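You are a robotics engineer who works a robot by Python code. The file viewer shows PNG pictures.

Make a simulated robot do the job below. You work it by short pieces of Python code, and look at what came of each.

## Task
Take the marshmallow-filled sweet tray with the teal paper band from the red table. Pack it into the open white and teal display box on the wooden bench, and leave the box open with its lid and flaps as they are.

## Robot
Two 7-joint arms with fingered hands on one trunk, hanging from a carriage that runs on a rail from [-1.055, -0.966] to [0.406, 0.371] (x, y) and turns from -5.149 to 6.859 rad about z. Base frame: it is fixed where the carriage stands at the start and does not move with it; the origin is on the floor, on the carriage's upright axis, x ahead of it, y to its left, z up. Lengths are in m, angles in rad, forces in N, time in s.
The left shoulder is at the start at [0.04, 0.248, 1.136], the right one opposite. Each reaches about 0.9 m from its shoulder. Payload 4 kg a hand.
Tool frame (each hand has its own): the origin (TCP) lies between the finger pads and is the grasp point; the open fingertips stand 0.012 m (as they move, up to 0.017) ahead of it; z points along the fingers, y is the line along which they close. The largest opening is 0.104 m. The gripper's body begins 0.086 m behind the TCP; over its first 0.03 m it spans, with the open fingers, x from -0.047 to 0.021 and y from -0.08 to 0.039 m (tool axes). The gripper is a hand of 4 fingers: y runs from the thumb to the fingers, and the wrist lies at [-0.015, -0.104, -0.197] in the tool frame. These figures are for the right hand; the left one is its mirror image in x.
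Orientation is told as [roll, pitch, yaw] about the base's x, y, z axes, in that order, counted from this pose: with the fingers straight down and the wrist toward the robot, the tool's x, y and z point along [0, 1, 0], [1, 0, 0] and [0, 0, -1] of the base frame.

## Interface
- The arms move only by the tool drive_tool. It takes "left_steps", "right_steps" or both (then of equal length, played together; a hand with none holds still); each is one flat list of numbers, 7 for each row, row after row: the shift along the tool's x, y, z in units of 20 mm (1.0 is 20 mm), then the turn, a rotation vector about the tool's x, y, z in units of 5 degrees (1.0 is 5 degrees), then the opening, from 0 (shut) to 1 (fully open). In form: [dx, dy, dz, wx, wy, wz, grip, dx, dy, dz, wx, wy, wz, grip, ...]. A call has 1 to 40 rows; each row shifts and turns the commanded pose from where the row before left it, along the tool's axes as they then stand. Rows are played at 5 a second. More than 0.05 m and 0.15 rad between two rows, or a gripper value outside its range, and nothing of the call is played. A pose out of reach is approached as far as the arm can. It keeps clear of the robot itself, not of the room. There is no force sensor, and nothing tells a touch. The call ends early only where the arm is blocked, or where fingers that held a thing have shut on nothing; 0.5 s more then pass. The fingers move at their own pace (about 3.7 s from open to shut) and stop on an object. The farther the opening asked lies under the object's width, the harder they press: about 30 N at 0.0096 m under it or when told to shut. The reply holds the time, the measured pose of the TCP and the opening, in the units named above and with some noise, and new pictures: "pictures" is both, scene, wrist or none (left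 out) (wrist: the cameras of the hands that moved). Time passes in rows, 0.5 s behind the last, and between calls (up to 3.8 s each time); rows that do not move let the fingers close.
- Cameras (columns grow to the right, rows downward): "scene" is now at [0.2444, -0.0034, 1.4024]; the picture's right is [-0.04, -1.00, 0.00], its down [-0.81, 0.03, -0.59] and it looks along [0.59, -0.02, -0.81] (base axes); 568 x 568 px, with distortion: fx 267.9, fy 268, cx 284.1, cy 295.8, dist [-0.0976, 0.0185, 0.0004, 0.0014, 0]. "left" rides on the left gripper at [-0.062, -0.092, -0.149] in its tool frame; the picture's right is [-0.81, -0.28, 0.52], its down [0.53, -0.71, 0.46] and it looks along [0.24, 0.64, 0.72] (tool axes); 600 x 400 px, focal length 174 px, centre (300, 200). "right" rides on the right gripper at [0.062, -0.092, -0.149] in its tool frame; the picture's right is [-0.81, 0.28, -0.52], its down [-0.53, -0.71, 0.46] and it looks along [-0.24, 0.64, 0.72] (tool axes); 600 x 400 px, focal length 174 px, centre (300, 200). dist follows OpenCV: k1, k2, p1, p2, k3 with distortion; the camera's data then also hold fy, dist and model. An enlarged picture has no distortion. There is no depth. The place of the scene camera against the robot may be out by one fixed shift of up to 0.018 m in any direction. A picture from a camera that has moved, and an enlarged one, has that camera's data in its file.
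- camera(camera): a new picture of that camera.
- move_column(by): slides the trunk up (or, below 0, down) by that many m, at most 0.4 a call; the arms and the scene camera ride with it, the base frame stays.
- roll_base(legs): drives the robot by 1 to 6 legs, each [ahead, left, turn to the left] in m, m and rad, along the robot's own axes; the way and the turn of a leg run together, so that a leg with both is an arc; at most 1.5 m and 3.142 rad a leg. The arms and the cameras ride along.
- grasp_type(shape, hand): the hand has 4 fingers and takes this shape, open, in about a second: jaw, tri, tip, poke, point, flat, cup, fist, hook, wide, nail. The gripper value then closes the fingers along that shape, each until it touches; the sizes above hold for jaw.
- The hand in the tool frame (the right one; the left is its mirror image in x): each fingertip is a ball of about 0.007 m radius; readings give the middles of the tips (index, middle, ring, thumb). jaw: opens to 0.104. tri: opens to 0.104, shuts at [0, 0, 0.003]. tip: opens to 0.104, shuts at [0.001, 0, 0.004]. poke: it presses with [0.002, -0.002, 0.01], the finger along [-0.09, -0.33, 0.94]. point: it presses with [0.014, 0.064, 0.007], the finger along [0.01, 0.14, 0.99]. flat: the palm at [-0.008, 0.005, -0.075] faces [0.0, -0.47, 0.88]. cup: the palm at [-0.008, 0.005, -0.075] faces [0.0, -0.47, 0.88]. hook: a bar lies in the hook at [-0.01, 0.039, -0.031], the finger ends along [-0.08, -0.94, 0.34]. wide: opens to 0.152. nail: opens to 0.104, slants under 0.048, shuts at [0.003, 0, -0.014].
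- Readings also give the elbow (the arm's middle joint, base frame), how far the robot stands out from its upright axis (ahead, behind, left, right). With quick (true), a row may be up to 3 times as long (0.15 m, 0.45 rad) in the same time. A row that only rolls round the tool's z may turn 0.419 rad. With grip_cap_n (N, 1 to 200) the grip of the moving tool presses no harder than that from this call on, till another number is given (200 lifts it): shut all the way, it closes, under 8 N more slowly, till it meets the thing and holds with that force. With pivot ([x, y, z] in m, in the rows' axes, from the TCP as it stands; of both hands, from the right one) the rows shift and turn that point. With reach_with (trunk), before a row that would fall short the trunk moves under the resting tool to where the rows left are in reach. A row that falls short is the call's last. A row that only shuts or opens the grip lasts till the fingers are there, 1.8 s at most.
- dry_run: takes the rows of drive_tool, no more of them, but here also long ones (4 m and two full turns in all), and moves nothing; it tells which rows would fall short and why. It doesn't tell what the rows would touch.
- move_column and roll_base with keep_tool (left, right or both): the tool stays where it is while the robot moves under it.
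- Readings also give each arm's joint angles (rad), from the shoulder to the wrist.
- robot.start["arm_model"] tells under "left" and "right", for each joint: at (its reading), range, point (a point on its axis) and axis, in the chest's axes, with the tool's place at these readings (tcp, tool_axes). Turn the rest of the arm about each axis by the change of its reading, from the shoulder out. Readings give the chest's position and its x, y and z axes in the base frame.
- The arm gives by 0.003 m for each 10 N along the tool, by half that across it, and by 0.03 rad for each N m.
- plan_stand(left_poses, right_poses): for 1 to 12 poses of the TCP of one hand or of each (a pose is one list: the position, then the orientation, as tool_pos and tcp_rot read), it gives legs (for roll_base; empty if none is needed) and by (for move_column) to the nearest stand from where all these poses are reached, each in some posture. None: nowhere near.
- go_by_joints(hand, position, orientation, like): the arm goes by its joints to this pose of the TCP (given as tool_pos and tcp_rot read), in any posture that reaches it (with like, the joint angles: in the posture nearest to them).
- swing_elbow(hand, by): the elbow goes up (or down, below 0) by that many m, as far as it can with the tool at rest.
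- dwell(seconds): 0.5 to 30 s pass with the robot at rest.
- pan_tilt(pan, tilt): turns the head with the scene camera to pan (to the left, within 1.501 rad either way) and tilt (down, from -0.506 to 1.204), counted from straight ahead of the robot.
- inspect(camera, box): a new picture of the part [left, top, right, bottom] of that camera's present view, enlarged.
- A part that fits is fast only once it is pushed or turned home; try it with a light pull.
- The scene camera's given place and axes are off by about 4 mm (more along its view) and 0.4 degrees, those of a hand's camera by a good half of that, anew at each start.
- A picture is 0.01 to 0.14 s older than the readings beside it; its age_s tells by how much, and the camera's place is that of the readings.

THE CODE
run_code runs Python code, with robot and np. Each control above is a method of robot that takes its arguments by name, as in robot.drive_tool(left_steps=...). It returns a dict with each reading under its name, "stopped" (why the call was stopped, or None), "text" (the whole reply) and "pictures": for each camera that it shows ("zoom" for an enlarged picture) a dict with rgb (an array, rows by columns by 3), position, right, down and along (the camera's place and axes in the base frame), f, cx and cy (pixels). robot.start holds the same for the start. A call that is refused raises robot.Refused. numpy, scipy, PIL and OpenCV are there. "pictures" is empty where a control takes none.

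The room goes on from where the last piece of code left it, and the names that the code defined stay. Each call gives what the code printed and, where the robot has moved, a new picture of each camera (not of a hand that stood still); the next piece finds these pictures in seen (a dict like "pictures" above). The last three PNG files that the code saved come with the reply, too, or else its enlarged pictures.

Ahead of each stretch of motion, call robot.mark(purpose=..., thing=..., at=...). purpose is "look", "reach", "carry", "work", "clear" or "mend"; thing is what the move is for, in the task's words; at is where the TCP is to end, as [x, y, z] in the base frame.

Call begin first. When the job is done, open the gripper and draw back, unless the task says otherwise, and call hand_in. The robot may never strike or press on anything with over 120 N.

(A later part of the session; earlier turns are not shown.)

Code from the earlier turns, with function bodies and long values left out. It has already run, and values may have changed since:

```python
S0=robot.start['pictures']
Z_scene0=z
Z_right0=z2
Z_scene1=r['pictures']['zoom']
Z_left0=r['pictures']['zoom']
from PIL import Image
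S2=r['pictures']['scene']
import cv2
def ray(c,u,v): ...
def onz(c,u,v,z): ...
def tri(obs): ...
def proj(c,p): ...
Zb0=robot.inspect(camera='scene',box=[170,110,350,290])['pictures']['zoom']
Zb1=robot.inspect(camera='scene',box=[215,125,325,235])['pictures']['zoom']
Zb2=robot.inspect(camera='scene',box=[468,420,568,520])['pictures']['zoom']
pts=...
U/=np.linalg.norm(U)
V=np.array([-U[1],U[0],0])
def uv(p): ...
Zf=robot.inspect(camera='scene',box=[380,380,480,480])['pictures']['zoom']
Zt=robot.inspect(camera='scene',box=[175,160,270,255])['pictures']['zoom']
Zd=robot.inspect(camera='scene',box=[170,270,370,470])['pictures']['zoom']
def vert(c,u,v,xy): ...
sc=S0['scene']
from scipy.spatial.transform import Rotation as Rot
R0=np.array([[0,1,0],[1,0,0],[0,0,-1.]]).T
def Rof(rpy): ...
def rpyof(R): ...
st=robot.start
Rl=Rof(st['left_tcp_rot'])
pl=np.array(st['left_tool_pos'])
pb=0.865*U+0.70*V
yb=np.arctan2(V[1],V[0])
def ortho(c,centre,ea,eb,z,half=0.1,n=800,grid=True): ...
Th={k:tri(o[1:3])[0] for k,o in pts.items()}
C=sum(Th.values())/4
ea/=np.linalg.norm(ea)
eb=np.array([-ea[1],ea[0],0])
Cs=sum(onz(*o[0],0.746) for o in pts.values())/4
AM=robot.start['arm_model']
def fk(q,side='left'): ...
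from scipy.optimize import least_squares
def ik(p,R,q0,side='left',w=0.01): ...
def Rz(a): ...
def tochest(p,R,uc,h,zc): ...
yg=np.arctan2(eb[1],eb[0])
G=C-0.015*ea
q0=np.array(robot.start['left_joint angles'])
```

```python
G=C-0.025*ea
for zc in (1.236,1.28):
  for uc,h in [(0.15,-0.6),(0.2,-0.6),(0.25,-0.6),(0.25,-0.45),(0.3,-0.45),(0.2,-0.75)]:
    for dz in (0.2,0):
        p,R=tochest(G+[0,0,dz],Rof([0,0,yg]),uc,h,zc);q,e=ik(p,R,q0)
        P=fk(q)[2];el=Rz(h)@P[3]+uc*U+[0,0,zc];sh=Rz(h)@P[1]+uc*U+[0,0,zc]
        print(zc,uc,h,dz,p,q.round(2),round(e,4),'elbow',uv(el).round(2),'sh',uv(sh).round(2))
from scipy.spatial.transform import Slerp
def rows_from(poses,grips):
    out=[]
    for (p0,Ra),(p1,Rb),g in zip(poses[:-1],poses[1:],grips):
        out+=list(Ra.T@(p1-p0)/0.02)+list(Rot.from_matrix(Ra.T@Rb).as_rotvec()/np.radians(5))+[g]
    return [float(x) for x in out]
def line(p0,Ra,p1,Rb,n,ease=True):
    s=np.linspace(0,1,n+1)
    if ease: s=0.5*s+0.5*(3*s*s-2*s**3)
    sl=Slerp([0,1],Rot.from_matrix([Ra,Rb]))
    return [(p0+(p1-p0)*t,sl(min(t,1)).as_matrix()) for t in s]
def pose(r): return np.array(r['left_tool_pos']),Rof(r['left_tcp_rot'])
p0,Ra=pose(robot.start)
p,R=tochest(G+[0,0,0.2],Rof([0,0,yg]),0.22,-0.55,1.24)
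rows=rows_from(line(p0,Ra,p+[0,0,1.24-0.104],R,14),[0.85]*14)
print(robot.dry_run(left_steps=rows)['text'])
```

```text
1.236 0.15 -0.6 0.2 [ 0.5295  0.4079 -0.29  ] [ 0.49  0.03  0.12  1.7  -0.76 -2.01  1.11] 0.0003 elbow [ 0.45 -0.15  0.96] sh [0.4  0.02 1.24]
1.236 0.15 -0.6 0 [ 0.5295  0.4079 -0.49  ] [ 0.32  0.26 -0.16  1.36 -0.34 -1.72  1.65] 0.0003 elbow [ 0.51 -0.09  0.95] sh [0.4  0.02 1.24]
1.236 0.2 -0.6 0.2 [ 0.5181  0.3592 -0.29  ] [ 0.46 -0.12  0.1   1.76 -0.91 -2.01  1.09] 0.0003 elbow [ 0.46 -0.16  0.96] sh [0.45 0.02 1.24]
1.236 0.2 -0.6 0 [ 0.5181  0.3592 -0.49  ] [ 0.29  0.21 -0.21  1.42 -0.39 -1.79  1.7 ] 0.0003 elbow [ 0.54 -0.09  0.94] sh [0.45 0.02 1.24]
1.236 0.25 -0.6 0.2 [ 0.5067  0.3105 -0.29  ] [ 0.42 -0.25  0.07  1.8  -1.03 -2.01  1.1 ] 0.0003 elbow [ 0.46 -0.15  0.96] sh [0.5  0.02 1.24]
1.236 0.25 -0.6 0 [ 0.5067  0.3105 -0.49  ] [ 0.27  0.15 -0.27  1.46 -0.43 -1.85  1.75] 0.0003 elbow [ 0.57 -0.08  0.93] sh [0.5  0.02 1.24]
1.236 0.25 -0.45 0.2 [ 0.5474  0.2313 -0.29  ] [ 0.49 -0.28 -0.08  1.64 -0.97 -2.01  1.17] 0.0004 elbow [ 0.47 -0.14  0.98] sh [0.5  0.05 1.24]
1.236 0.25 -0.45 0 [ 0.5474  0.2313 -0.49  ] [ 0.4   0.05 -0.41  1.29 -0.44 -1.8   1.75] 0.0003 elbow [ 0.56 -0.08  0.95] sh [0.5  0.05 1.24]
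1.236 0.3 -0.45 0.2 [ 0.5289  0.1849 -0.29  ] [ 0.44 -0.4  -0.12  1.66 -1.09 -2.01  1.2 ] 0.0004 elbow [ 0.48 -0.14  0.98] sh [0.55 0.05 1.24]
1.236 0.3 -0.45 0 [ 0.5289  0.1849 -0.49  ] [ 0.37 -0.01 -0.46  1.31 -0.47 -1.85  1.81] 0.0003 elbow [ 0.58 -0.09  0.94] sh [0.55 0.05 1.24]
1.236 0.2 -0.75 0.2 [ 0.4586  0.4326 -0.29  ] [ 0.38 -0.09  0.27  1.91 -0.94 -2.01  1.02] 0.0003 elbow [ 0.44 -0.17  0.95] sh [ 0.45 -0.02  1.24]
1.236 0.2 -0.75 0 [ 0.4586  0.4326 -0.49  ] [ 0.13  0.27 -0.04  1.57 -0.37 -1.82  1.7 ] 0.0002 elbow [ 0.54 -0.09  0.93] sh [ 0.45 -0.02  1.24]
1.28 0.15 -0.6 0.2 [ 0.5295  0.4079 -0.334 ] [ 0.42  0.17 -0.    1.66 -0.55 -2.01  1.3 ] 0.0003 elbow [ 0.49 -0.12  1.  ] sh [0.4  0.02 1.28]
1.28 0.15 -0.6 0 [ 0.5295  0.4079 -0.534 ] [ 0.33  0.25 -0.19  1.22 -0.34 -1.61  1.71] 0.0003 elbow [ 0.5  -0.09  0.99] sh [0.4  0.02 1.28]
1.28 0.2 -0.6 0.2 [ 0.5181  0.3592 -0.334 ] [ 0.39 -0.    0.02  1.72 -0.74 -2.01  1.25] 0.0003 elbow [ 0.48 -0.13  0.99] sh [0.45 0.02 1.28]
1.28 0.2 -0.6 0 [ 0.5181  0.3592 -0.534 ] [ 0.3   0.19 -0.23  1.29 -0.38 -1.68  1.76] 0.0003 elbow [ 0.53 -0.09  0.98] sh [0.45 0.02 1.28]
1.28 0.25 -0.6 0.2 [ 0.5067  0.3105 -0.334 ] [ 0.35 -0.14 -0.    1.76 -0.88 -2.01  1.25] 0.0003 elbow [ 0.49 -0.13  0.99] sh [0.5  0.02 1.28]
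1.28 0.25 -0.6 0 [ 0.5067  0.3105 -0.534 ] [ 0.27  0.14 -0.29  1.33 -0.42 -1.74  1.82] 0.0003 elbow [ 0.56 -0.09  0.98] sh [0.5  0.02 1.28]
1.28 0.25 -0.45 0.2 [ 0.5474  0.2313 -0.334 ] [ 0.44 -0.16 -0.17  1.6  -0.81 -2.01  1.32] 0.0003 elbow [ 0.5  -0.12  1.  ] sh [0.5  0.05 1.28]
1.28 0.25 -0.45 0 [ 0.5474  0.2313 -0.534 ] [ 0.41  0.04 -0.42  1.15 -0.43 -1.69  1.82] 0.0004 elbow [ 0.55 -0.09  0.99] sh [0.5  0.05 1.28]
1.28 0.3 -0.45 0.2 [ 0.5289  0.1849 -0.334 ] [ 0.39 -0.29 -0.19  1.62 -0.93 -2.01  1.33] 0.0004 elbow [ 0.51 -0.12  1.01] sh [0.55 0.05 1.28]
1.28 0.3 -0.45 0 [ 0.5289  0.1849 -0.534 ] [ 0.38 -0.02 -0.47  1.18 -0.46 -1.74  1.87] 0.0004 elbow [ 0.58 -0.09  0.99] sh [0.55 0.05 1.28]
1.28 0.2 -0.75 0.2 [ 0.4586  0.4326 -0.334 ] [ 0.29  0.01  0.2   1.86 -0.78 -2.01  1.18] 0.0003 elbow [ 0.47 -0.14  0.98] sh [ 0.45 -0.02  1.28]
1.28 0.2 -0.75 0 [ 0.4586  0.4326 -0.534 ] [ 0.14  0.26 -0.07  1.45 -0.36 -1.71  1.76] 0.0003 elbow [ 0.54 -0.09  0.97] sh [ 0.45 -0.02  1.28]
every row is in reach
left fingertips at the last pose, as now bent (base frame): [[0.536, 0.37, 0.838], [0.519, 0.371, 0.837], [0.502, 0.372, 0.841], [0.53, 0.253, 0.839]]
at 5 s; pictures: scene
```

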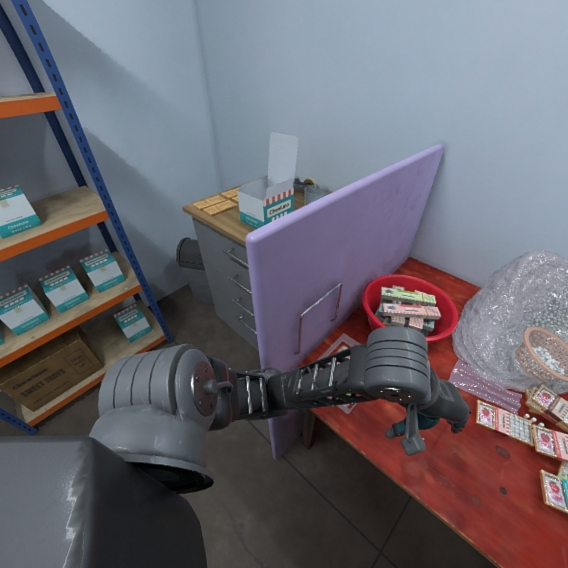

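```python
robot.mark(purpose='reach',thing='sweet tray with the teal paper band',at=[float(G[0]),float(G[1]),0.745])
r=robot.move_column(by=0.12);print(r['text'])
Zb4=robot.inspect(camera='scene',box=[215,150,325,260])['pictures']['zoom']
Zb5=robot.inspect(camera='scene',box=[180,150,460,430])['pictures']['zoom']
Zr1=robot.inspect(camera='right',box=[130,90,280,190])['pictures']['zoom']
```

```text
time_s: 6.9
left_tool_pos: [0.4174, 0.2502, 1.0631]
left_tcp_rot: [-0.001, 0.0, 0.001]
left_grip_width: 0.1039
left_shape: jaw
left_fingertips: [[-0.0064, 0.0588, 0.0028], [0.0111, 0.059, 0.0039], [0.0282, 0.0599, 0.0004], [0.0005, -0.0584, 0.0023]]
left_joint angles: [0.234, 0.424, -0.031, 2.498, 0.414, -2.005, 0.393]
left_elbow: [0.1398, 0.3814, 0.9756]
right_tool_pos: [0.5808, -0.1947, 1.0569]
right_tcp_rot: [-0.001, 0.002, -0.001]
right_grip_width: 0.1036
right_shape: jaw
right_fingertips: [[0.0066, 0.058, 0.0036], [-0.0112, 0.0588, 0.004], [-0.0287, 0.0595, 0.0], [0.0006, -0.0587, 0.0016]]
right_joint angles: [0.614, 0.283, -0.295, 1.922, 0.267, -1.799, 0.377]
right_elbow: [0.2443, -0.3295, 1.0162]
trunk travel left (down, up): [-0.378, 0.385]
robot x, y, heading: [0.0007, 0.0006, 0.004]
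stands out: [0.657, 0.094, 0.451, 0.398]
chest position: [0.0002, -0.0007, 1.2558]
chest axes: [[1.0, 0.0, 0.0001], [0.0, 1.0, 0.0], [-0.0001, 0.0, 1.0]]
head pan, tilt: [1.501, 0.749]
at 7 s; pictures: scene, right, left, 024_zoom.png, 025_zoom.png, 026_zoom.png
```

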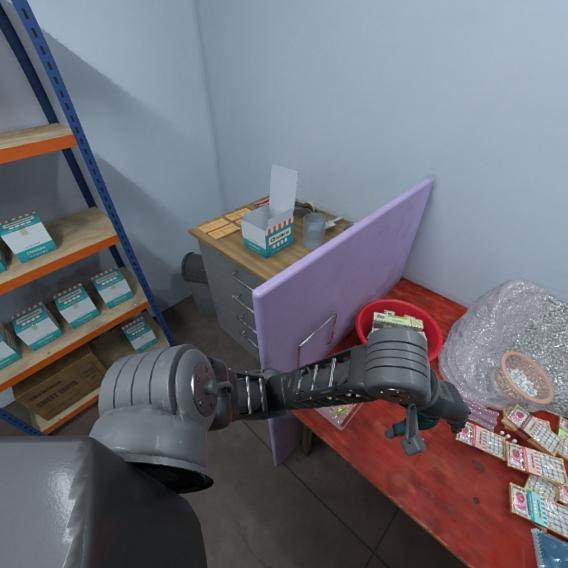

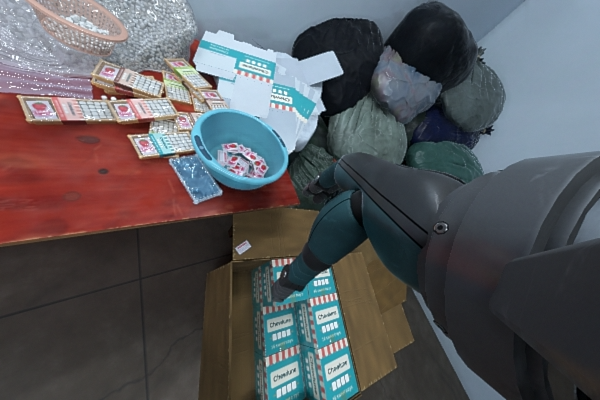

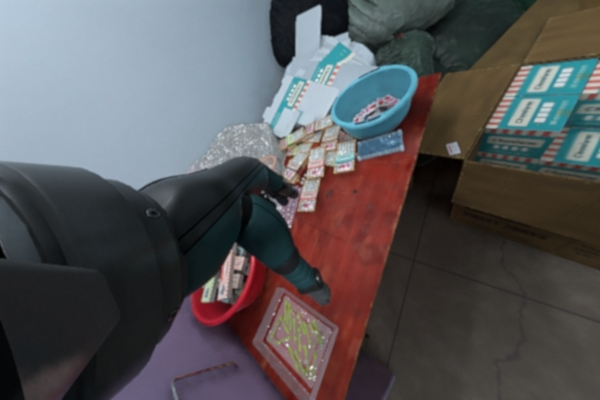

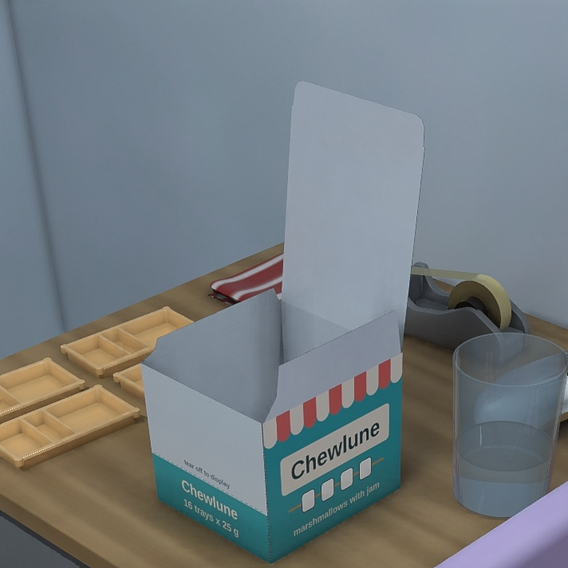

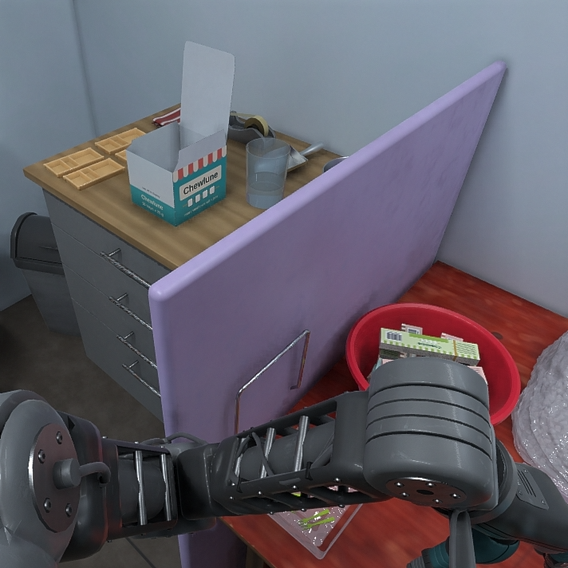

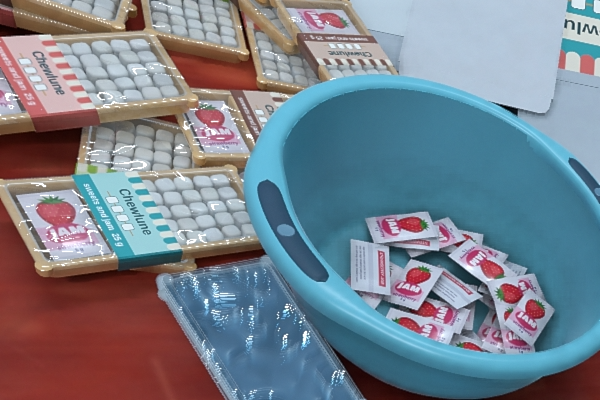

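```python
last=r
for n,a,b in [('FLt',(128,347),(141,363)),('FRt',(254,398),(262,422)),('BRt',(402,336),(402,352)),('FLb',(146,500),(159,499)),('flapRf',(272,334),(279,366)),('flapRb',(397,286),(397,309)),('flapLf',(144,320),(157,337)),('flapLb',(268,277),(274,288))]:
    p,e=tri([(Zb1,*a),(Zb4,*b)]);print(n,uv(p),e)
print('div',uv(tri([(Zb0,270,410),(Zb5,159,291)])[0]))
S3=dict(seen)
Zs2=robot.inspect(camera='scene',box=[488,460,568,540])['pictures']['zoom']
Zr2=robot.inspect(camera='right',box=[115,110,215,177])['pictures']['zoom']
Zl2=robot.inspect(camera='left',box=[300,120,400,187])['pictures']['zoom']
```

```text
FLt [0.803  0.7904 1.0261] [0.0002, 0.0002]
FRt [0.8014 0.6431 1.0288] [0.0005, 0.0005]
BRt [0.9599 0.6408 1.0306] [0.0007, 0.0007]
FLb [0.7968 0.7809 0.9014] [0.0011, 0.0011]
flapRf [0.8149 0.6355 1.0731] [0.0005, 0.0005]
flapRb [0.9523 0.6405 1.0707] [0.0006, 0.0006]
flapLf [0.8241 0.7931 1.0407] [0.0005, 0.0005]
flapLb [0.9537 0.7873 1.0431] [0.0005, 0.0005]
div [0.4244 0.2509 1.2013]
at 7 s; pictures: 028_zoom.png, 029_zoom.png, 030_zoom.png
```

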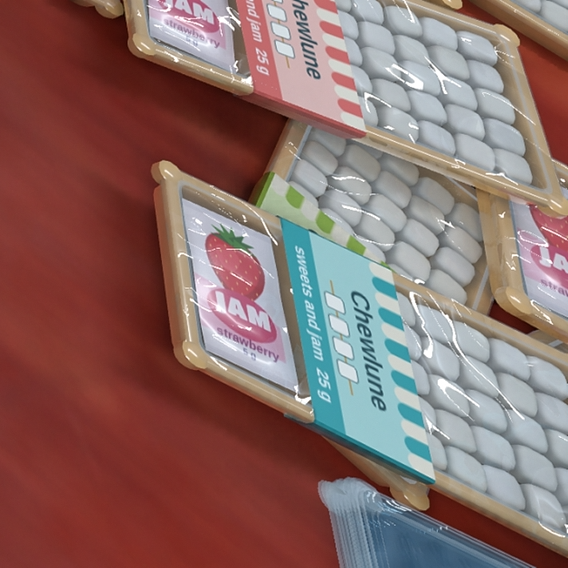

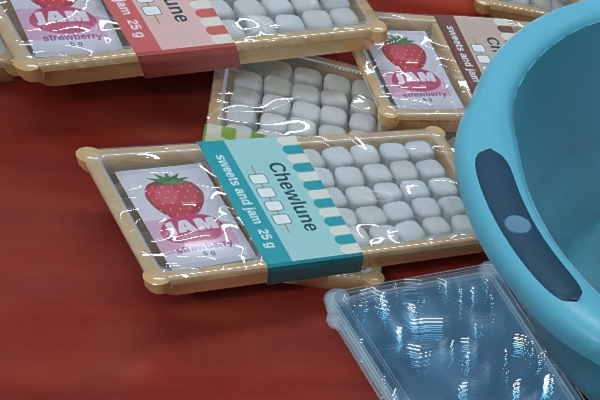

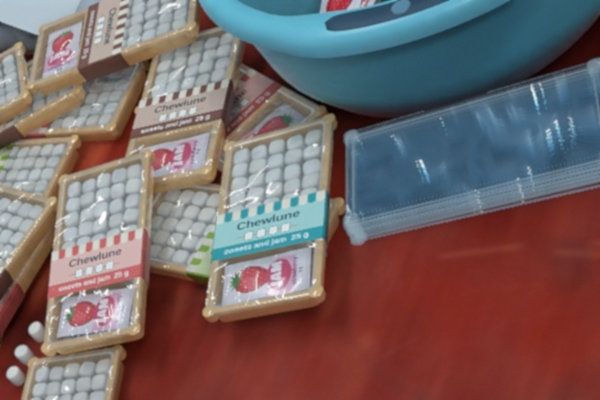

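```python
def brief(r):
    for k in ['stopped','time_s','left_tool_pos','left_tcp_rot','left_grip_width','left_fingertips','left_joint angles','left_elbow','robot x, y, heading','chest position','right_tool_pos']: print(k,r.get(k))
    print('elbow uv',uv(np.array(r['left_elbow'])),'tcp uv',uv(np.array(r['left_tool_pos'])))
uc,h=0.22,-0.55
p,R=tochest(G+[0,0,0.17],Rof([0,0,yg]),uc,h,1.256)
p0,Ra=pose(last)
n=15
rows=rows_from(line(p0,Ra,p+[0,0,1.256],R,n),list(np.linspace(1,0.85,n)))
d=robot.dry_run(left_steps=rows);print(d['text'])
if 'every row is in reach' in d['text']:
    last=robot.drive_tool(left_steps=rows);brief(last)
```

```text
every row is in reach
left fingertips at the last pose, as now bent (base frame): [[0.535, 0.372, 0.913], [0.518, 0.373, 0.912], [0.501, 0.374, 0.916], [0.53, 0.255, 0.914]]
stopped None
time_s 10.3
left_tool_pos [0.5313, 0.3142, 0.9168]
left_tcp_rot [0.003, 0.0, 1.578]
left_grip_width 0.0881
left_fingertips [[-0.006, 0.0514, 0.0034], [0.0111, 0.0517, 0.004], [0.0269, 0.0521, 0.0003], [0.0, -0.053, 0.0026]]
left_joint angles [0.405, -0.044, -0.063, 1.67, -0.744, -2.014, 1.3]
left_elbow [0.193, 0.23, 0.9703]
robot x, y, heading [0.0007, 0.0006, 0.004]
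chest position [0.0002, -0.0007, 1.2558]
right_tool_pos [0.581, -0.1949, 1.0572]
elbow uv [0.2977 0.0394 0.9703] tcp uv [ 0.6041 -0.1269  0.9168]
at 10 s; pictures: scene, left
```

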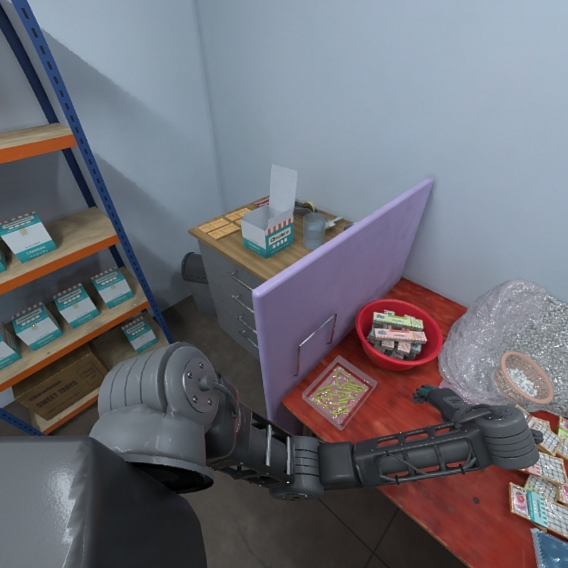

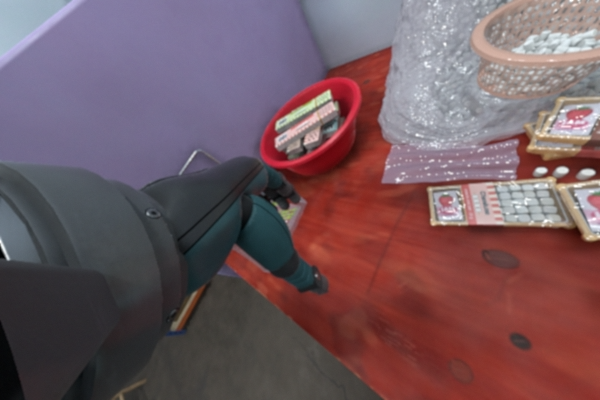

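```python
S4=dict(seen);r4=last
Zh0=robot.inspect(camera='scene',box=[405,350,545,490])['pictures']['zoom']
Zl3=robot.inspect(camera='left',box=[390,160,600,300])['pictures']['zoom']
Rr4=robot.camera(camera='right')['pictures']['right']
def leg_to(r,uc,h):
    x,y,h0=r['robot x, y, heading'];th=h-h0
    d=uc*U-np.array([x,y,0]);d=(d@U)*U
    k=1 if abs(th)<1e-6 else (th/2)/np.sin(th/2)
    b=Rz(-h0-th/2)@d*k
    return [float(b[0]),float(b[1]),float(th)]
lg=leg_to(last,uc,h);print(lg)
last=robot.roll_base(legs=[lg]);print(last['text']);brief(last)
```

```text
[0.11724949216960015, 0.188400041838949, -0.554]
time_s: 12.8
left_tool_pos: [0.7796, 0.1334, 0.9154]
left_tcp_rot: [0.002, -0.001, 1.016]
left_grip_width: 0.088
left_shape: jaw
left_fingertips: [[-0.006, 0.0514, 0.0034], [0.0111, 0.0517, 0.004], [0.0269, 0.0521, 0.0003], [0.0, -0.053, 0.0026]]
left_joint angles: [0.403, -0.042, -0.065, 1.674, -0.742, -2.012, 1.299]
left_elbow: [0.4541, 0.2413, 0.9708]
right_tool_pos: [0.551, -0.3247, 1.0559]
right_tcp_rot: [0.0, -0.001, -0.56]
right_grip_width: 0.1036
right_shape: jaw
right_fingertips: [[0.0066, 0.058, 0.0036], [-0.0112, 0.0588, 0.004], [-0.0287, 0.0595, 0.0], [0.0006, -0.0587, 0.0016]]
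right_joint angles: [0.614, 0.283, -0.295, 1.923, 0.267, -1.799, 0.377]
right_elbow: [0.1963, -0.2622, 1.0177]
trunk travel left (down, up): [-0.378, 0.385]
robot x, y, heading: [0.1676, 0.1462, -0.56]
stands out: [0.656, 0.094, 0.389, 0.398]
chest position: [0.1627, 0.1491, 1.2561]
chest axes: [[0.8468, -0.5319, -0.0002], [0.5319, 0.8468, -0.0001], [0.0002, 0.0, 1.0]]
head pan, tilt: [1.501, 0.749]
stopped None
time_s 12.8
left_tool_pos [0.7796, 0.1334, 0.9154]
left_tcp_rot [0.002, -0.001, 1.016]
left_grip_width 0.088
left_fingertips [[-0.006, 0.0514, 0.0034], [0.0111, 0.0517, 0.004], [0.0269, 0.0521, 0.0003], [0.0, -0.053, 0.0026]]
left_joint angles [0.403, -0.042, -0.065, 1.674, -0.742, -2.012, 1.299]
left_elbow [0.4541, 0.2413, 0.9708]
robot x, y, heading [0.1676, 0.1462, -0.56]
chest position [0.1627, 0.1491, 1.2561]
right_tool_pos [0.551, -0.3247, 1.0559]
elbow uv [ 0.4979 -0.1286  0.9708] tcp uv [ 0.6652 -0.4279  0.9154]
at 13 s; pictures: scene, right, left, 034_zoom.png, 035_zoom.png
```

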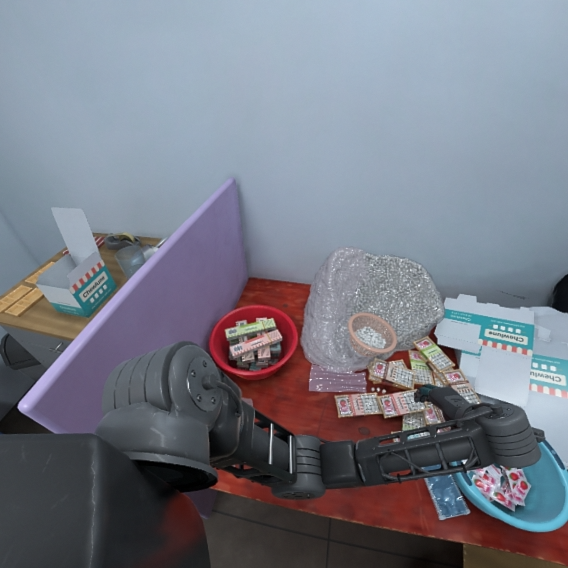

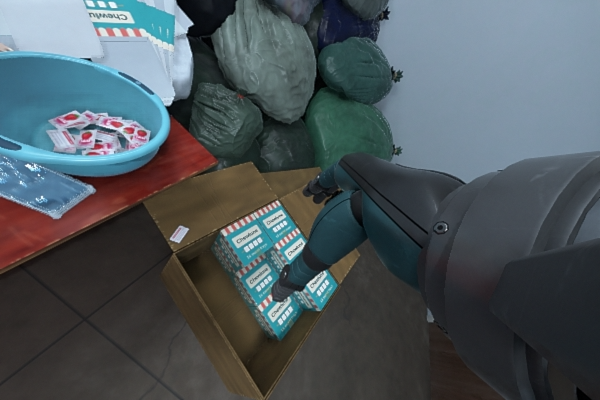

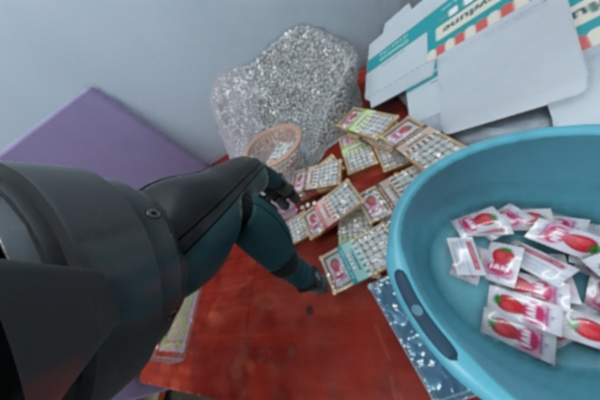

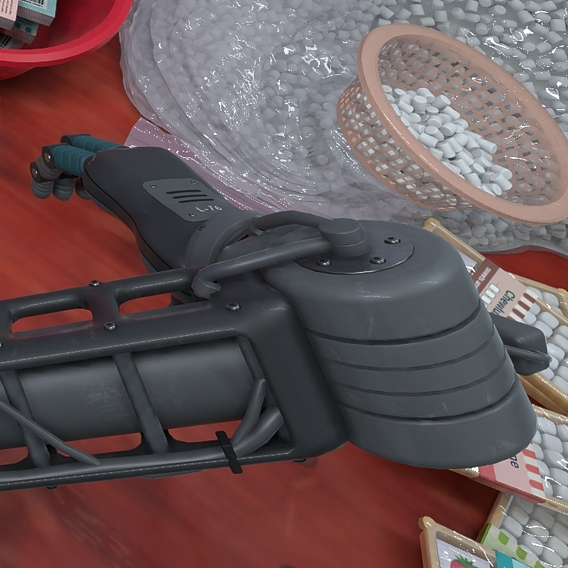

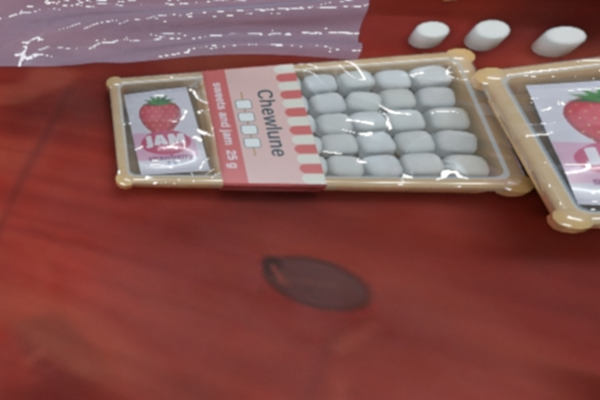

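```python
S5=dict(seen);r5=last
def ab(p): return np.array([(p-C)@ea,(p-C)@eb,p[2]])
print('bowl dot',ab(tri([(Z_right0,470,224),(Zr2,517,223),(S5['left'],417,310)])[0]))
Zl4=robot.inspect(camera='left',box=[290,215,425,305])['pictures']['zoom']
Zb6=robot.inspect(camera='scene',box=[20,200,140,320])['pictures']['zoom']
Zs3=robot.inspect(camera='scene',box=[380,370,490,480])['pictures']['zoom']
for k in Th: print(k,proj(Zl4,Th[k]))
```

```text
bowl dot [ 0.0344 -0.0962  0.8397]
NL [144.9024 184.9736]
NR [209.741  336.7464]
FR [534.3186 179.5593]
FL [421.4257  29.9588]
at 13 s; pictures: 039_zoom.png, 040_zoom.png, 041_zoom.png
```

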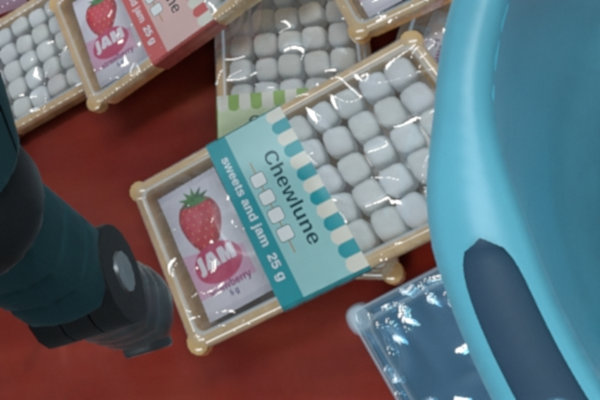

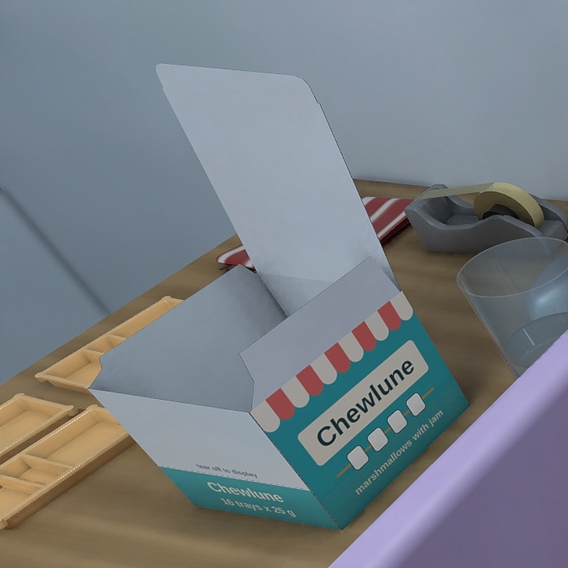

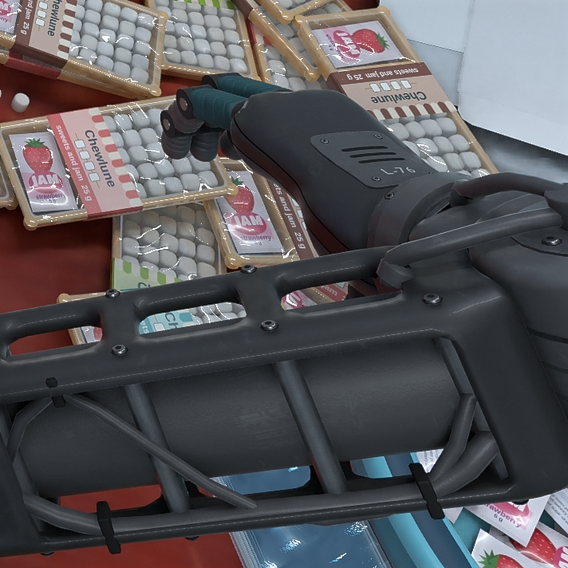

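```python
for p_ in [(450,5),(438,80),(429,170),(432,240),(450,310),(485,395)]: print('rim',ab(onz(Zl4,*p_,0.835)))
# view registry: (pic, camera name, heading)
VW={}
def reg(n,c,cam,h=0.): VW[n]=(c,cam,h)
for n,c,cam,hh in [('s1',Z_scene1,'scene',0),('s0',Z_scene0,'scene',0),('b2',Zb2,'scene',0),('s2',Zs2,'scene',0),('b1',Zb1,'scene',0),('b4',Zb4,'scene',0),('b6',Zb6,'scene',-0.561),('s3',Zs3,'scene',-0.561),
  ('r0',Z_right0,'right',0),('r2',Zr2,'right',0),('l0',Z_left0,'left',0),('l2',Zl2,'left',0),('l3',Zl3,'left',0),('l4',Zl4,'left',0)]: reg(n,c,cam,hh)
OB={'NL':[('s1',117,378),('r0',107,170),('l0',194,321),('b2',416,298),('s2',163,171),('r2',85,154),('l2',210,312),('l4',138,191)],
'NR':[('s1',254,443),('r0',167,271),('l0',303,291),('b2',458,464),('s2',192,352),('r2',155,278),('l2',317,293),('l4',198,344)],
'FR':[('s1',440,215),('r0',449,268),('l0',322,125),('l2',330,119)],
'FL':[('s1',308,161),('r0',399,188),('l0',221,160),('r2',435,132),('l2',229,146),('l4',412,40)],
'bNL':[('s1',168,311),('r0',204,171),('l0',198,270),('s2',281,218),('r2',198,141),('l2',210,260),('l4',206,144)],
'bNR':[('s1',315,376),('r0',262,270),('l0',314,237),('s2',314,421),('r2',268,265),('l2',326,237),('l4',283,311)],
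'bFR':[('s1',365,312),('r0',340,268),('l0',317,194),('s2',435,481),('r2',363,252),('l2',328,191),('l4',370,269)],
'knot1':[('s0',273,452),('b2',210,385)],
'knot2':[('s0',192,408),('b2',194,181),('l3',316,283)],
'pNR':[('s1',12,338),('l0',124,345),('s2',140,46),('l2',134,331),('l3',570,217),('l4',96,103),('s3',31,223)],
'p2NL':[('s0',45,403),('l3',114,82)],
'p2NR':[('s0',97,434),('b2',51,22),('l3',123,180)],
'gcorner':[('s1',377,332),('r0',349,292),('l0',328,209),('s2',416,491),('r2',374,275),('l2',339,204),('l4',392,273)],
'FLt':[('b1',128,347),('b4',141,363),('b6',89,388)],
'FRt':[('b1',254,398),('b4',262,422),('b6',249,412)],
'BRt':[('b1',402,336),('b4',402,352),('b6',402,292)],
'FLb':[('b1',146,500),('b4',159,499),('b6',196,507)],
'FRb':[('b4',270,563),('b6',341,530)],
'BRb':[('b4',400,486),('b6',470,404)],
'flapRf':[('b1',272,334),('b4',279,366),('b6',240,353)],
'flapRb':[('b1',397,286),('b4',397,309),('b6',371,256)],
'flapLf':[('b1',144,320),('b4',157,337),('b6',100,356)],
'flapLb':[('b1',268,277),('b4',274,288),('b6',241,264)],
}
def corr(c,cam,h,par):
    i={'scene':0,'left':1,'right':2}[cam];w=par[6*i:6*i+3];t=par[6*i+3:6*i+6]
    M=np.array([c['right'],c['down'],c['along']]).T
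    M2=M@Rot.from_rotvec(w).as_matrix();d=dict(c)
    d['right'],d['down'],d['along']=M2.T;d['position']=c['position']+M@t
    if cam=='scene': d['position']=d['position']+Rz(h)@par[18:21]
    return d
def BA(OB,verbose=True):
    keys=list(OB);X0=np.concatenate([tri([(VW[n][0],u,v) for n,u,v in OB[k]])[0] for k in keys])
    sig=np.r_[[0.006]*3,0.004,0.004,0.006,[0.004]*3,0.0025,0.0025,0.004,[0.004]*3,0.0025,0.0025,0.004,[0.01]*3]
    def f(x):
        par=x[:21];cs={n:corr(*VW[n],par) for n in VW};res=[par/sig]
        for j,k in enumerate(keys):
            P=x[21+3*j:24+3*j]
            for n,u,v in OB[k]: res.append((proj(cs[n],P)-[u,v])/1.5)
        return np.concatenate(res)
    s=least_squares(f,np.r_[np.zeros(21),X0],loss='soft_l1',x_scale=0.01)
    cov=np.linalg.inv(s.jac.T@s.jac);sd=np.sqrt(np.diag(cov))
    if verbose: print('rms',np.sqrt(np.mean(s.fun[21:]**2))*1.5,'\npar',s.x[:21].reshape(-1,3))
    return s.x[:21],{k:s.x[21+3*j:24+3*j] for j,k in enumerate(keys)},{k:sd[21+3*j:24+3*j] for j,k in enumerate(keys)}
par,X,SD=BA(OB)
for k in X: print(k,X[k],ab(X[k]) if X[k][1]<0.6 else uv(X[k]),SD[k])
```

```text
rim [ 0.0689 -0.0011  0.835 ]
rim [ 0.054  -0.0181  0.835 ]
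rim [ 0.0385 -0.0376  0.835 ]
rim [ 0.0295 -0.0527  0.835 ]
rim [ 0.0242 -0.068   0.835 ]
rim [ 0.021  -0.0858  0.835 ]
rms 1.3056346728827288 
par [[-0.0039 -0.0124 -0.    ]
 [ 0.0023 -0.0009  0.0014]
 [ 0.002  -0.0108 -0.0041]
 [ 0.0026 -0.0013 -0.0032]
 [ 0.001   0.0168 -0.009 ]
 [-0.0035  0.0007 -0.0102]
 [-0.0033  0.0014  0.0026]]
NL [0.7562 0.1879 0.7503] [-0.0691  0.0305  0.7503] [0.001  0.0013 0.0038]
NR [0.7241 0.1326 0.7507] [-0.0677 -0.0335  0.7507] [0.0009 0.0013 0.0037]
FR [0.8372 0.0647 0.7508] [ 0.0642 -0.0326  0.7508] [0.0019 0.0015 0.004 ]
FL [0.8685 0.12   0.7524] [0.0622 0.0308 0.7524] [0.0014 0.0015 0.0039]
bNL [0.7899 0.1702 0.7526] [-0.0311  0.0329  0.7526] [0.0011 0.0014 0.0038]
bNR [0.7537 0.1113 0.7531] [-0.0314 -0.0362  0.7531] [0.001  0.0013 0.0037]
bFR [0.7842 0.0932 0.7539] [ 0.0041 -0.0358  0.7539] [0.0011 0.0014 0.0037]
knot1 [0.6592 0.1663 0.7239] [-0.1407 -0.0384  0.7239] [0.0059 0.0015 0.0091]
knot2 [0.7154 0.2453 0.7156] [-0.1338  0.0583  0.7156] [0.0029 0.0013 0.0054]
pNR [0.7784 0.2306 0.7512] [-0.0723  0.0786  0.7512] [0.0011 0.0014 0.0038]
p2NL [0.7162 0.3753 0.7294] [-0.2007  0.1698  0.7294] [0.0031 0.0032 0.0069]
p2NR [0.6807 0.3204 0.7296] [-0.2024  0.1045  0.7296] [0.002  0.0015 0.0046]
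gcorner [0.7876 0.0904 0.737 ] [ 0.0085 -0.0364  0.737 ] [0.0012 0.0014 0.0038]
FLt [0.0442 1.1287 1.0249] [0.7946 0.8029 1.0249] [0.004  0.0083 0.0054]
FRt [0.1439 1.0203 1.0263] [0.795  0.6555 1.0263] [0.0036 0.0072 0.0054]
BRt [0.2622 1.1292 1.0255] [0.9558 0.6561 1.0255] [0.0041 0.0093 0.006 ]
FLb [0.0446 1.1229 0.8959] [0.791  0.7983 0.8959] [0.0041 0.0093 0.0066]
FRb [0.1429 1.0195 0.8943] [0.7937 0.6556 0.8943] [0.0037 0.0092 0.0073]
BRb [0.2626 1.1333 0.8928] [0.9588 0.6587 0.8928] [0.0041 0.0113 0.0081]
flapRf [0.1594 1.0342 1.0664] [0.8158 0.6553 1.0664] [0.0037 0.0076 0.0054]
flapRb [0.257  1.1237 1.0664] [0.9482 0.6555 1.0664] [0.0041 0.0081 0.0054]
flapLf [0.0576 1.1493 1.0375] [0.8184 0.8089 1.0375] [0.0041 0.0083 0.0054]
flapLb [0.1571 1.2334 1.039 ] [0.9486 0.8039 1.039 ] [0.0043 0.0092 0.0056]
at 13 s; pictures: none, as the robot has not moved
```

```python
NP=24
def corr(c,cam,h,par):
    i={'scene':0,'left':1,'right':2}[cam];w=par[6*i:6*i+3];t=par[6*i+3:6*i+6]
    M=np.array([c['right'],c['down'],c['along']]).T
    M2=M@Rot.from_rotvec(w).as_matrix();d=dict(c)
    d['right'],d['down'],d['along']=M2.T;d['position']=c['position']+M@t
    d['f']=c['f']*(1+par[21+i])
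    if 'fy' in c: d['fy']=c['fy']*(1+par[21+i])
    if cam=='scene': d['position']=d['position']+Rz(h)@par[18:21]
    return d
def BA(OB,verbose=True,sf=0.015):
    keys=list(OB);X0=np.concatenate([tri([(VW[n][0],u,v) for n,u,v in OB[k]])[0] for k in keys])
    sig=np.r_[[0.007]*3,0.004,0.004,0.008,[0.0045]*3,0.0025,0.0025,0.005,[0.0045]*3,0.0025,0.0025,0.005,[0.01]*3,[sf]*3]
    def f(x):
        par=x[:NP];cs={n:corr(*VW[n],par) for n in VW};res=[par/sig]
        for j,k in enumerate(keys):
            P=x[NP+3*j:NP+3+3*j]
            for n,u,v in OB[k]: res.append((proj(cs[n],P)-[u,v])/1.5)
        return np.concatenate(res)
    s=least_squares(f,np.r_[np.zeros(NP),X0],x_scale=0.01)
    cov=np.linalg.inv(s.jac.T@s.jac);sd=np.sqrt(np.diag(cov))
    if verbose: print('cost',s.cost,'rms',np.sqrt(np.mean(s.fun[NP:]**2))*1.5,'\npar',s.x[:NP].reshape(-1,3))
    return s.x[:NP],{k:s.x[NP+3*j:NP+3+3*j] for j,k in enumerate(keys)},{k:sd[NP+3*j:NP+3+3*j] for j,k in enumerate(keys)}
BA(OB,sf=1e-4)
par,X,SD=BA(OB)
for k in X: print(k,X[k],ab(X[k]) if X[k][1]<0.6 else uv(X[k]),SD[k])
def cc(n): return corr(*VW[n],par)
# bowl rim circle
cs0=corr(S0['scene'],'scene',0,par)
rim=np.array([onz(cc('s0'),*p_,0.835) for p_ in [(356,170),(372,232),(420,278),(500,292),(567,280),(375,122),(440,88),(520,76)]]+[onz(cs0,334,240,0.835)])
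s=least_squares(lambda x:np.linalg.norm(rim[:,:2]-x[:2],axis=1)-x[2],[0.85,-0.05,0.12]);print(s.x,s.fun,ab(np.r_[s.x[:2],0]));BW=s.x
def drawpts(c,Ps,col=(255,0,0),im=None,r=1):
    im=c['rgb'].copy() if im is None else im
    for P in Ps:
        u,v=proj(c,P)
        if abs(u)<5000 and abs(v)<5000: cv2.circle(im,(int(round(u)),int(round(v))),r,col,-1)
    return im
ang=np.linspace(0,2*np.pi,200)
def circ(r,z): return [np.array([BW[0]+r*np.cos(t),BW[1]+r*np.sin(t),z]) for t in ang]
ims=[]
for n in ('l0','r0'):
    im=drawpts(cc(n),circ(BW[2],0.835));im=drawpts(cc(n),circ(0.08,0.722),(255,255,0),im);im=drawpts(cc(n),circ(0.105,0.78),(0,255,0),im);ims.append(im)
Image.fromarray(np.vstack(ims)).save('a.png')
```

```text
cost 86.20702196935333 rms 1.2703596258454533 
par [[-0.0037 -0.0115  0.0012]
 [ 0.0025 -0.0004  0.0012]
 [ 0.0035 -0.0104 -0.002 ]
 [ 0.0017 -0.0006 -0.0036]
 [ 0.0015  0.0144 -0.0087]
 [-0.0025  0.0011 -0.0104]
 [-0.003   0.0028  0.0023]
 [-0.     -0.      0.    ]]
cost 76.82155834044468 rms 1.1946157717068546 
par [[-0.0036 -0.0114  0.0009]
 [ 0.0023 -0.0005  0.0025]
 [ 0.0002 -0.0105 -0.    ]
 [ 0.0015 -0.0007  0.0005]
 [ 0.002   0.0076 -0.0085]
 [-0.0021  0.0017 -0.0141]
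 [-0.004   0.0024  0.0011]
 [-0.0022 -0.0155  0.0199]]
NL [0.7538 0.1876 0.7513] [-0.0709  0.0291  0.7513] [0.0008 0.001  0.0025]
NR [0.7217 0.1325 0.7514] [-0.0697 -0.0347  0.7514] [0.0007 0.0009 0.0025]
FR [0.8345 0.0642 0.7512] [ 0.0621 -0.0344  0.7512] [0.0016 0.0012 0.0029]
FL [0.8661 0.1194 0.7527] [0.0605 0.0291 0.7527] [0.001  0.0011 0.0028]
bNL [0.7876 0.1699 0.7532] [-0.0329  0.0314  0.7532] [0.0008 0.001  0.0026]
bNR [0.7515 0.1111 0.7535] [-0.0331 -0.0375  0.7535] [0.0007 0.001  0.0026]
bFR [0.7823 0.0931 0.7536] [ 0.0025 -0.0369  0.7536] [0.0008 0.001  0.0026]
knot1 [0.6577 0.1663 0.7235] [-0.142  -0.0391  0.7235] [0.0053 0.0013 0.008 ]
knot2 [0.7127 0.2442 0.7172] [-0.1356  0.056   0.7172] [0.0017 0.001  0.0036]
pNR [0.7767 0.2307 0.7511] [-0.0738  0.0777  0.7511] [0.0009 0.001  0.0026]
p2NL [0.7149 0.374  0.7291] [-0.2011  0.168   0.7291] [0.0028 0.0029 0.0062]
p2NR [0.6791 0.3194 0.7297] [-0.2033  0.1028  0.7297] [0.0015 0.0012 0.0035]
gcorner [0.7855 0.0904 0.737 ] [ 0.0067 -0.0376  0.737 ] [0.0008 0.001  0.0026]
FLt [0.0447 1.1311 1.0232] [0.7966 0.8043 1.0232] [0.0032 0.0073 0.0045]
FRt [0.1445 1.0222 1.0246] [0.7967 0.6565 1.0246] [0.0028 0.0064 0.0044]
BRt [0.263  1.1301 1.0244] [0.957  0.6561 1.0244] [0.0031 0.0077 0.0048]
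FLb [0.0449 1.1254 0.8939] [0.7929 0.7999 0.8939] [0.0032 0.0078 0.0054]
FRb [0.1434 1.0213 0.8924] [0.7953 0.6566 0.8924] [0.003  0.0087 0.0067]
BRb [0.2634 1.1338 0.8918] [0.9598 0.6586 0.8918] [0.0032 0.0111 0.0078]
flapRf [0.1601 1.0355 1.065 ] [0.8171 0.6558 1.065 ] [0.0028 0.0064 0.0042]
flapRb [0.2578 1.1247 1.0652] [0.9494 0.6556 1.0652] [0.0031 0.0074 0.0045]
flapLf [0.0582 1.1514 1.0358] [0.8203 0.8102 1.0358] [0.0032 0.0075 0.0045]
flapLb [0.1579 1.2347 1.0378] [0.95   0.8042 1.0378] [0.0033 0.0086 0.0048]
[ 0.8786 -0.0419  0.1396] [-0.0056 -0.0043  0.0054  0.0033  0.0005  0.0021 -0.0008  0.0053 -0.006 ] [ 0.155  -0.1022  0.    ]
at 13 s; pictures: a.png
```

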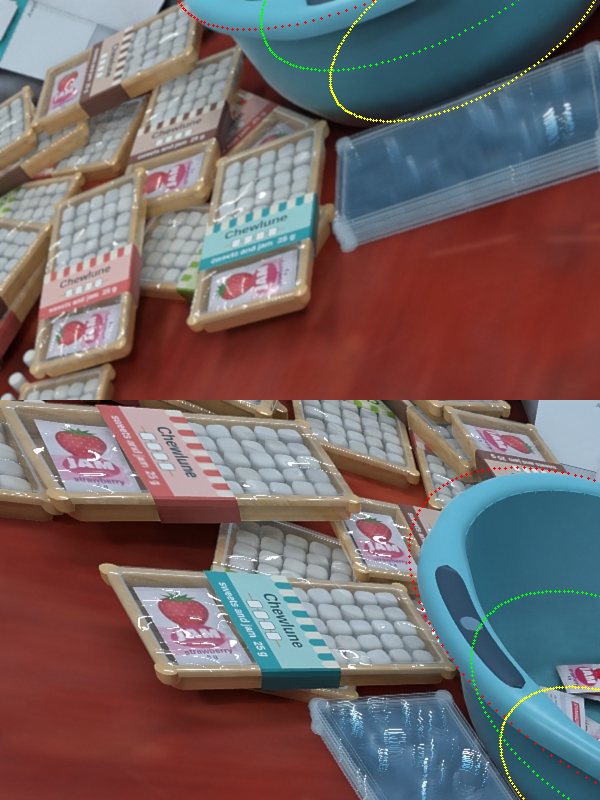

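```python
Ct=(X['NL']+X['NR']+X['FL']+X['FR'])/4
e1=X['FL']+X['FR']-X['NL']-X['NR'];e1[2]=0;e1/=np.linalg.norm(e1);e2=np.array([-e1[1],e1[0],0]);yg=np.arctan2(e2[1],e2[0])
G=Ct-0.025*e1;G[2]=0.7485;print(G,yg)
print('lid corner',ab(tri([(cc('r0'),318,305),(cc('r2'),336,297),(cc('l4'),357,316),(cc('s2'),345,490)])[0]),ab(G))
def go(p1,R1,n,g,check=True,**kw):
    global last
    p0,Ra=pose(last)
    gs=list(g) if np.ndim(g) else [g]*n
    rows=rows_from(line(p0,Ra,np.array(p1),R1,n),gs)
    if check:
        d=robot.dry_run(left_steps=rows)
        if 'every row is in reach' not in d['text']: print(d['text']);return None
    last=robot.drive_tool(left_steps=rows,**kw);brief(last);return last
robot.mark(purpose='reach',thing='sweet tray with the teal paper band',at=[float(x) for x in G])
go(G+[0,0,0.032],Rof([0,0,yg]),7,0.85)
Zl5=robot.inspect(camera='left',box=[225,165,435,305])['pictures']['zoom'];r6=last
Zs4=robot.inspect(camera='scene',box=[385,385,475,475])['pictures']['zoom']
```

```text
[0.7727 0.1389 0.7485] 1.0255409254208325
lid corner [-0.0124 -0.046   0.736 ] [-0.0295 -0.0028  0.7485]
stopped None
time_s 14.5
left_tool_pos [0.772, 0.138, 0.7815]
left_tcp_rot [-0.001, 0.001, 1.025]
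left_grip_width 0.088
left_fingertips [[-0.006, 0.0514, 0.0034], [0.0111, 0.0517, 0.004], [0.0269, 0.0521, 0.0003], [0.0, -0.053, 0.0026]]
left_joint angles [0.274, -0.026, -0.072, 1.457, -0.661, -1.752, 1.545]
left_elbow [0.4189, 0.2669, 0.9518]
robot x, y, heading [0.1678, 0.1463, -0.56]
chest position [0.1631, 0.1493, 1.256]
right_tool_pos [0.5514, -0.3247, 1.056]
elbow uv [ 0.4892 -0.0859  0.9518] tcp uv [ 0.6627 -0.4194  0.7815]
at 15 s; pictures: scene, left, 044_zoom.png, 045_zoom.png
```

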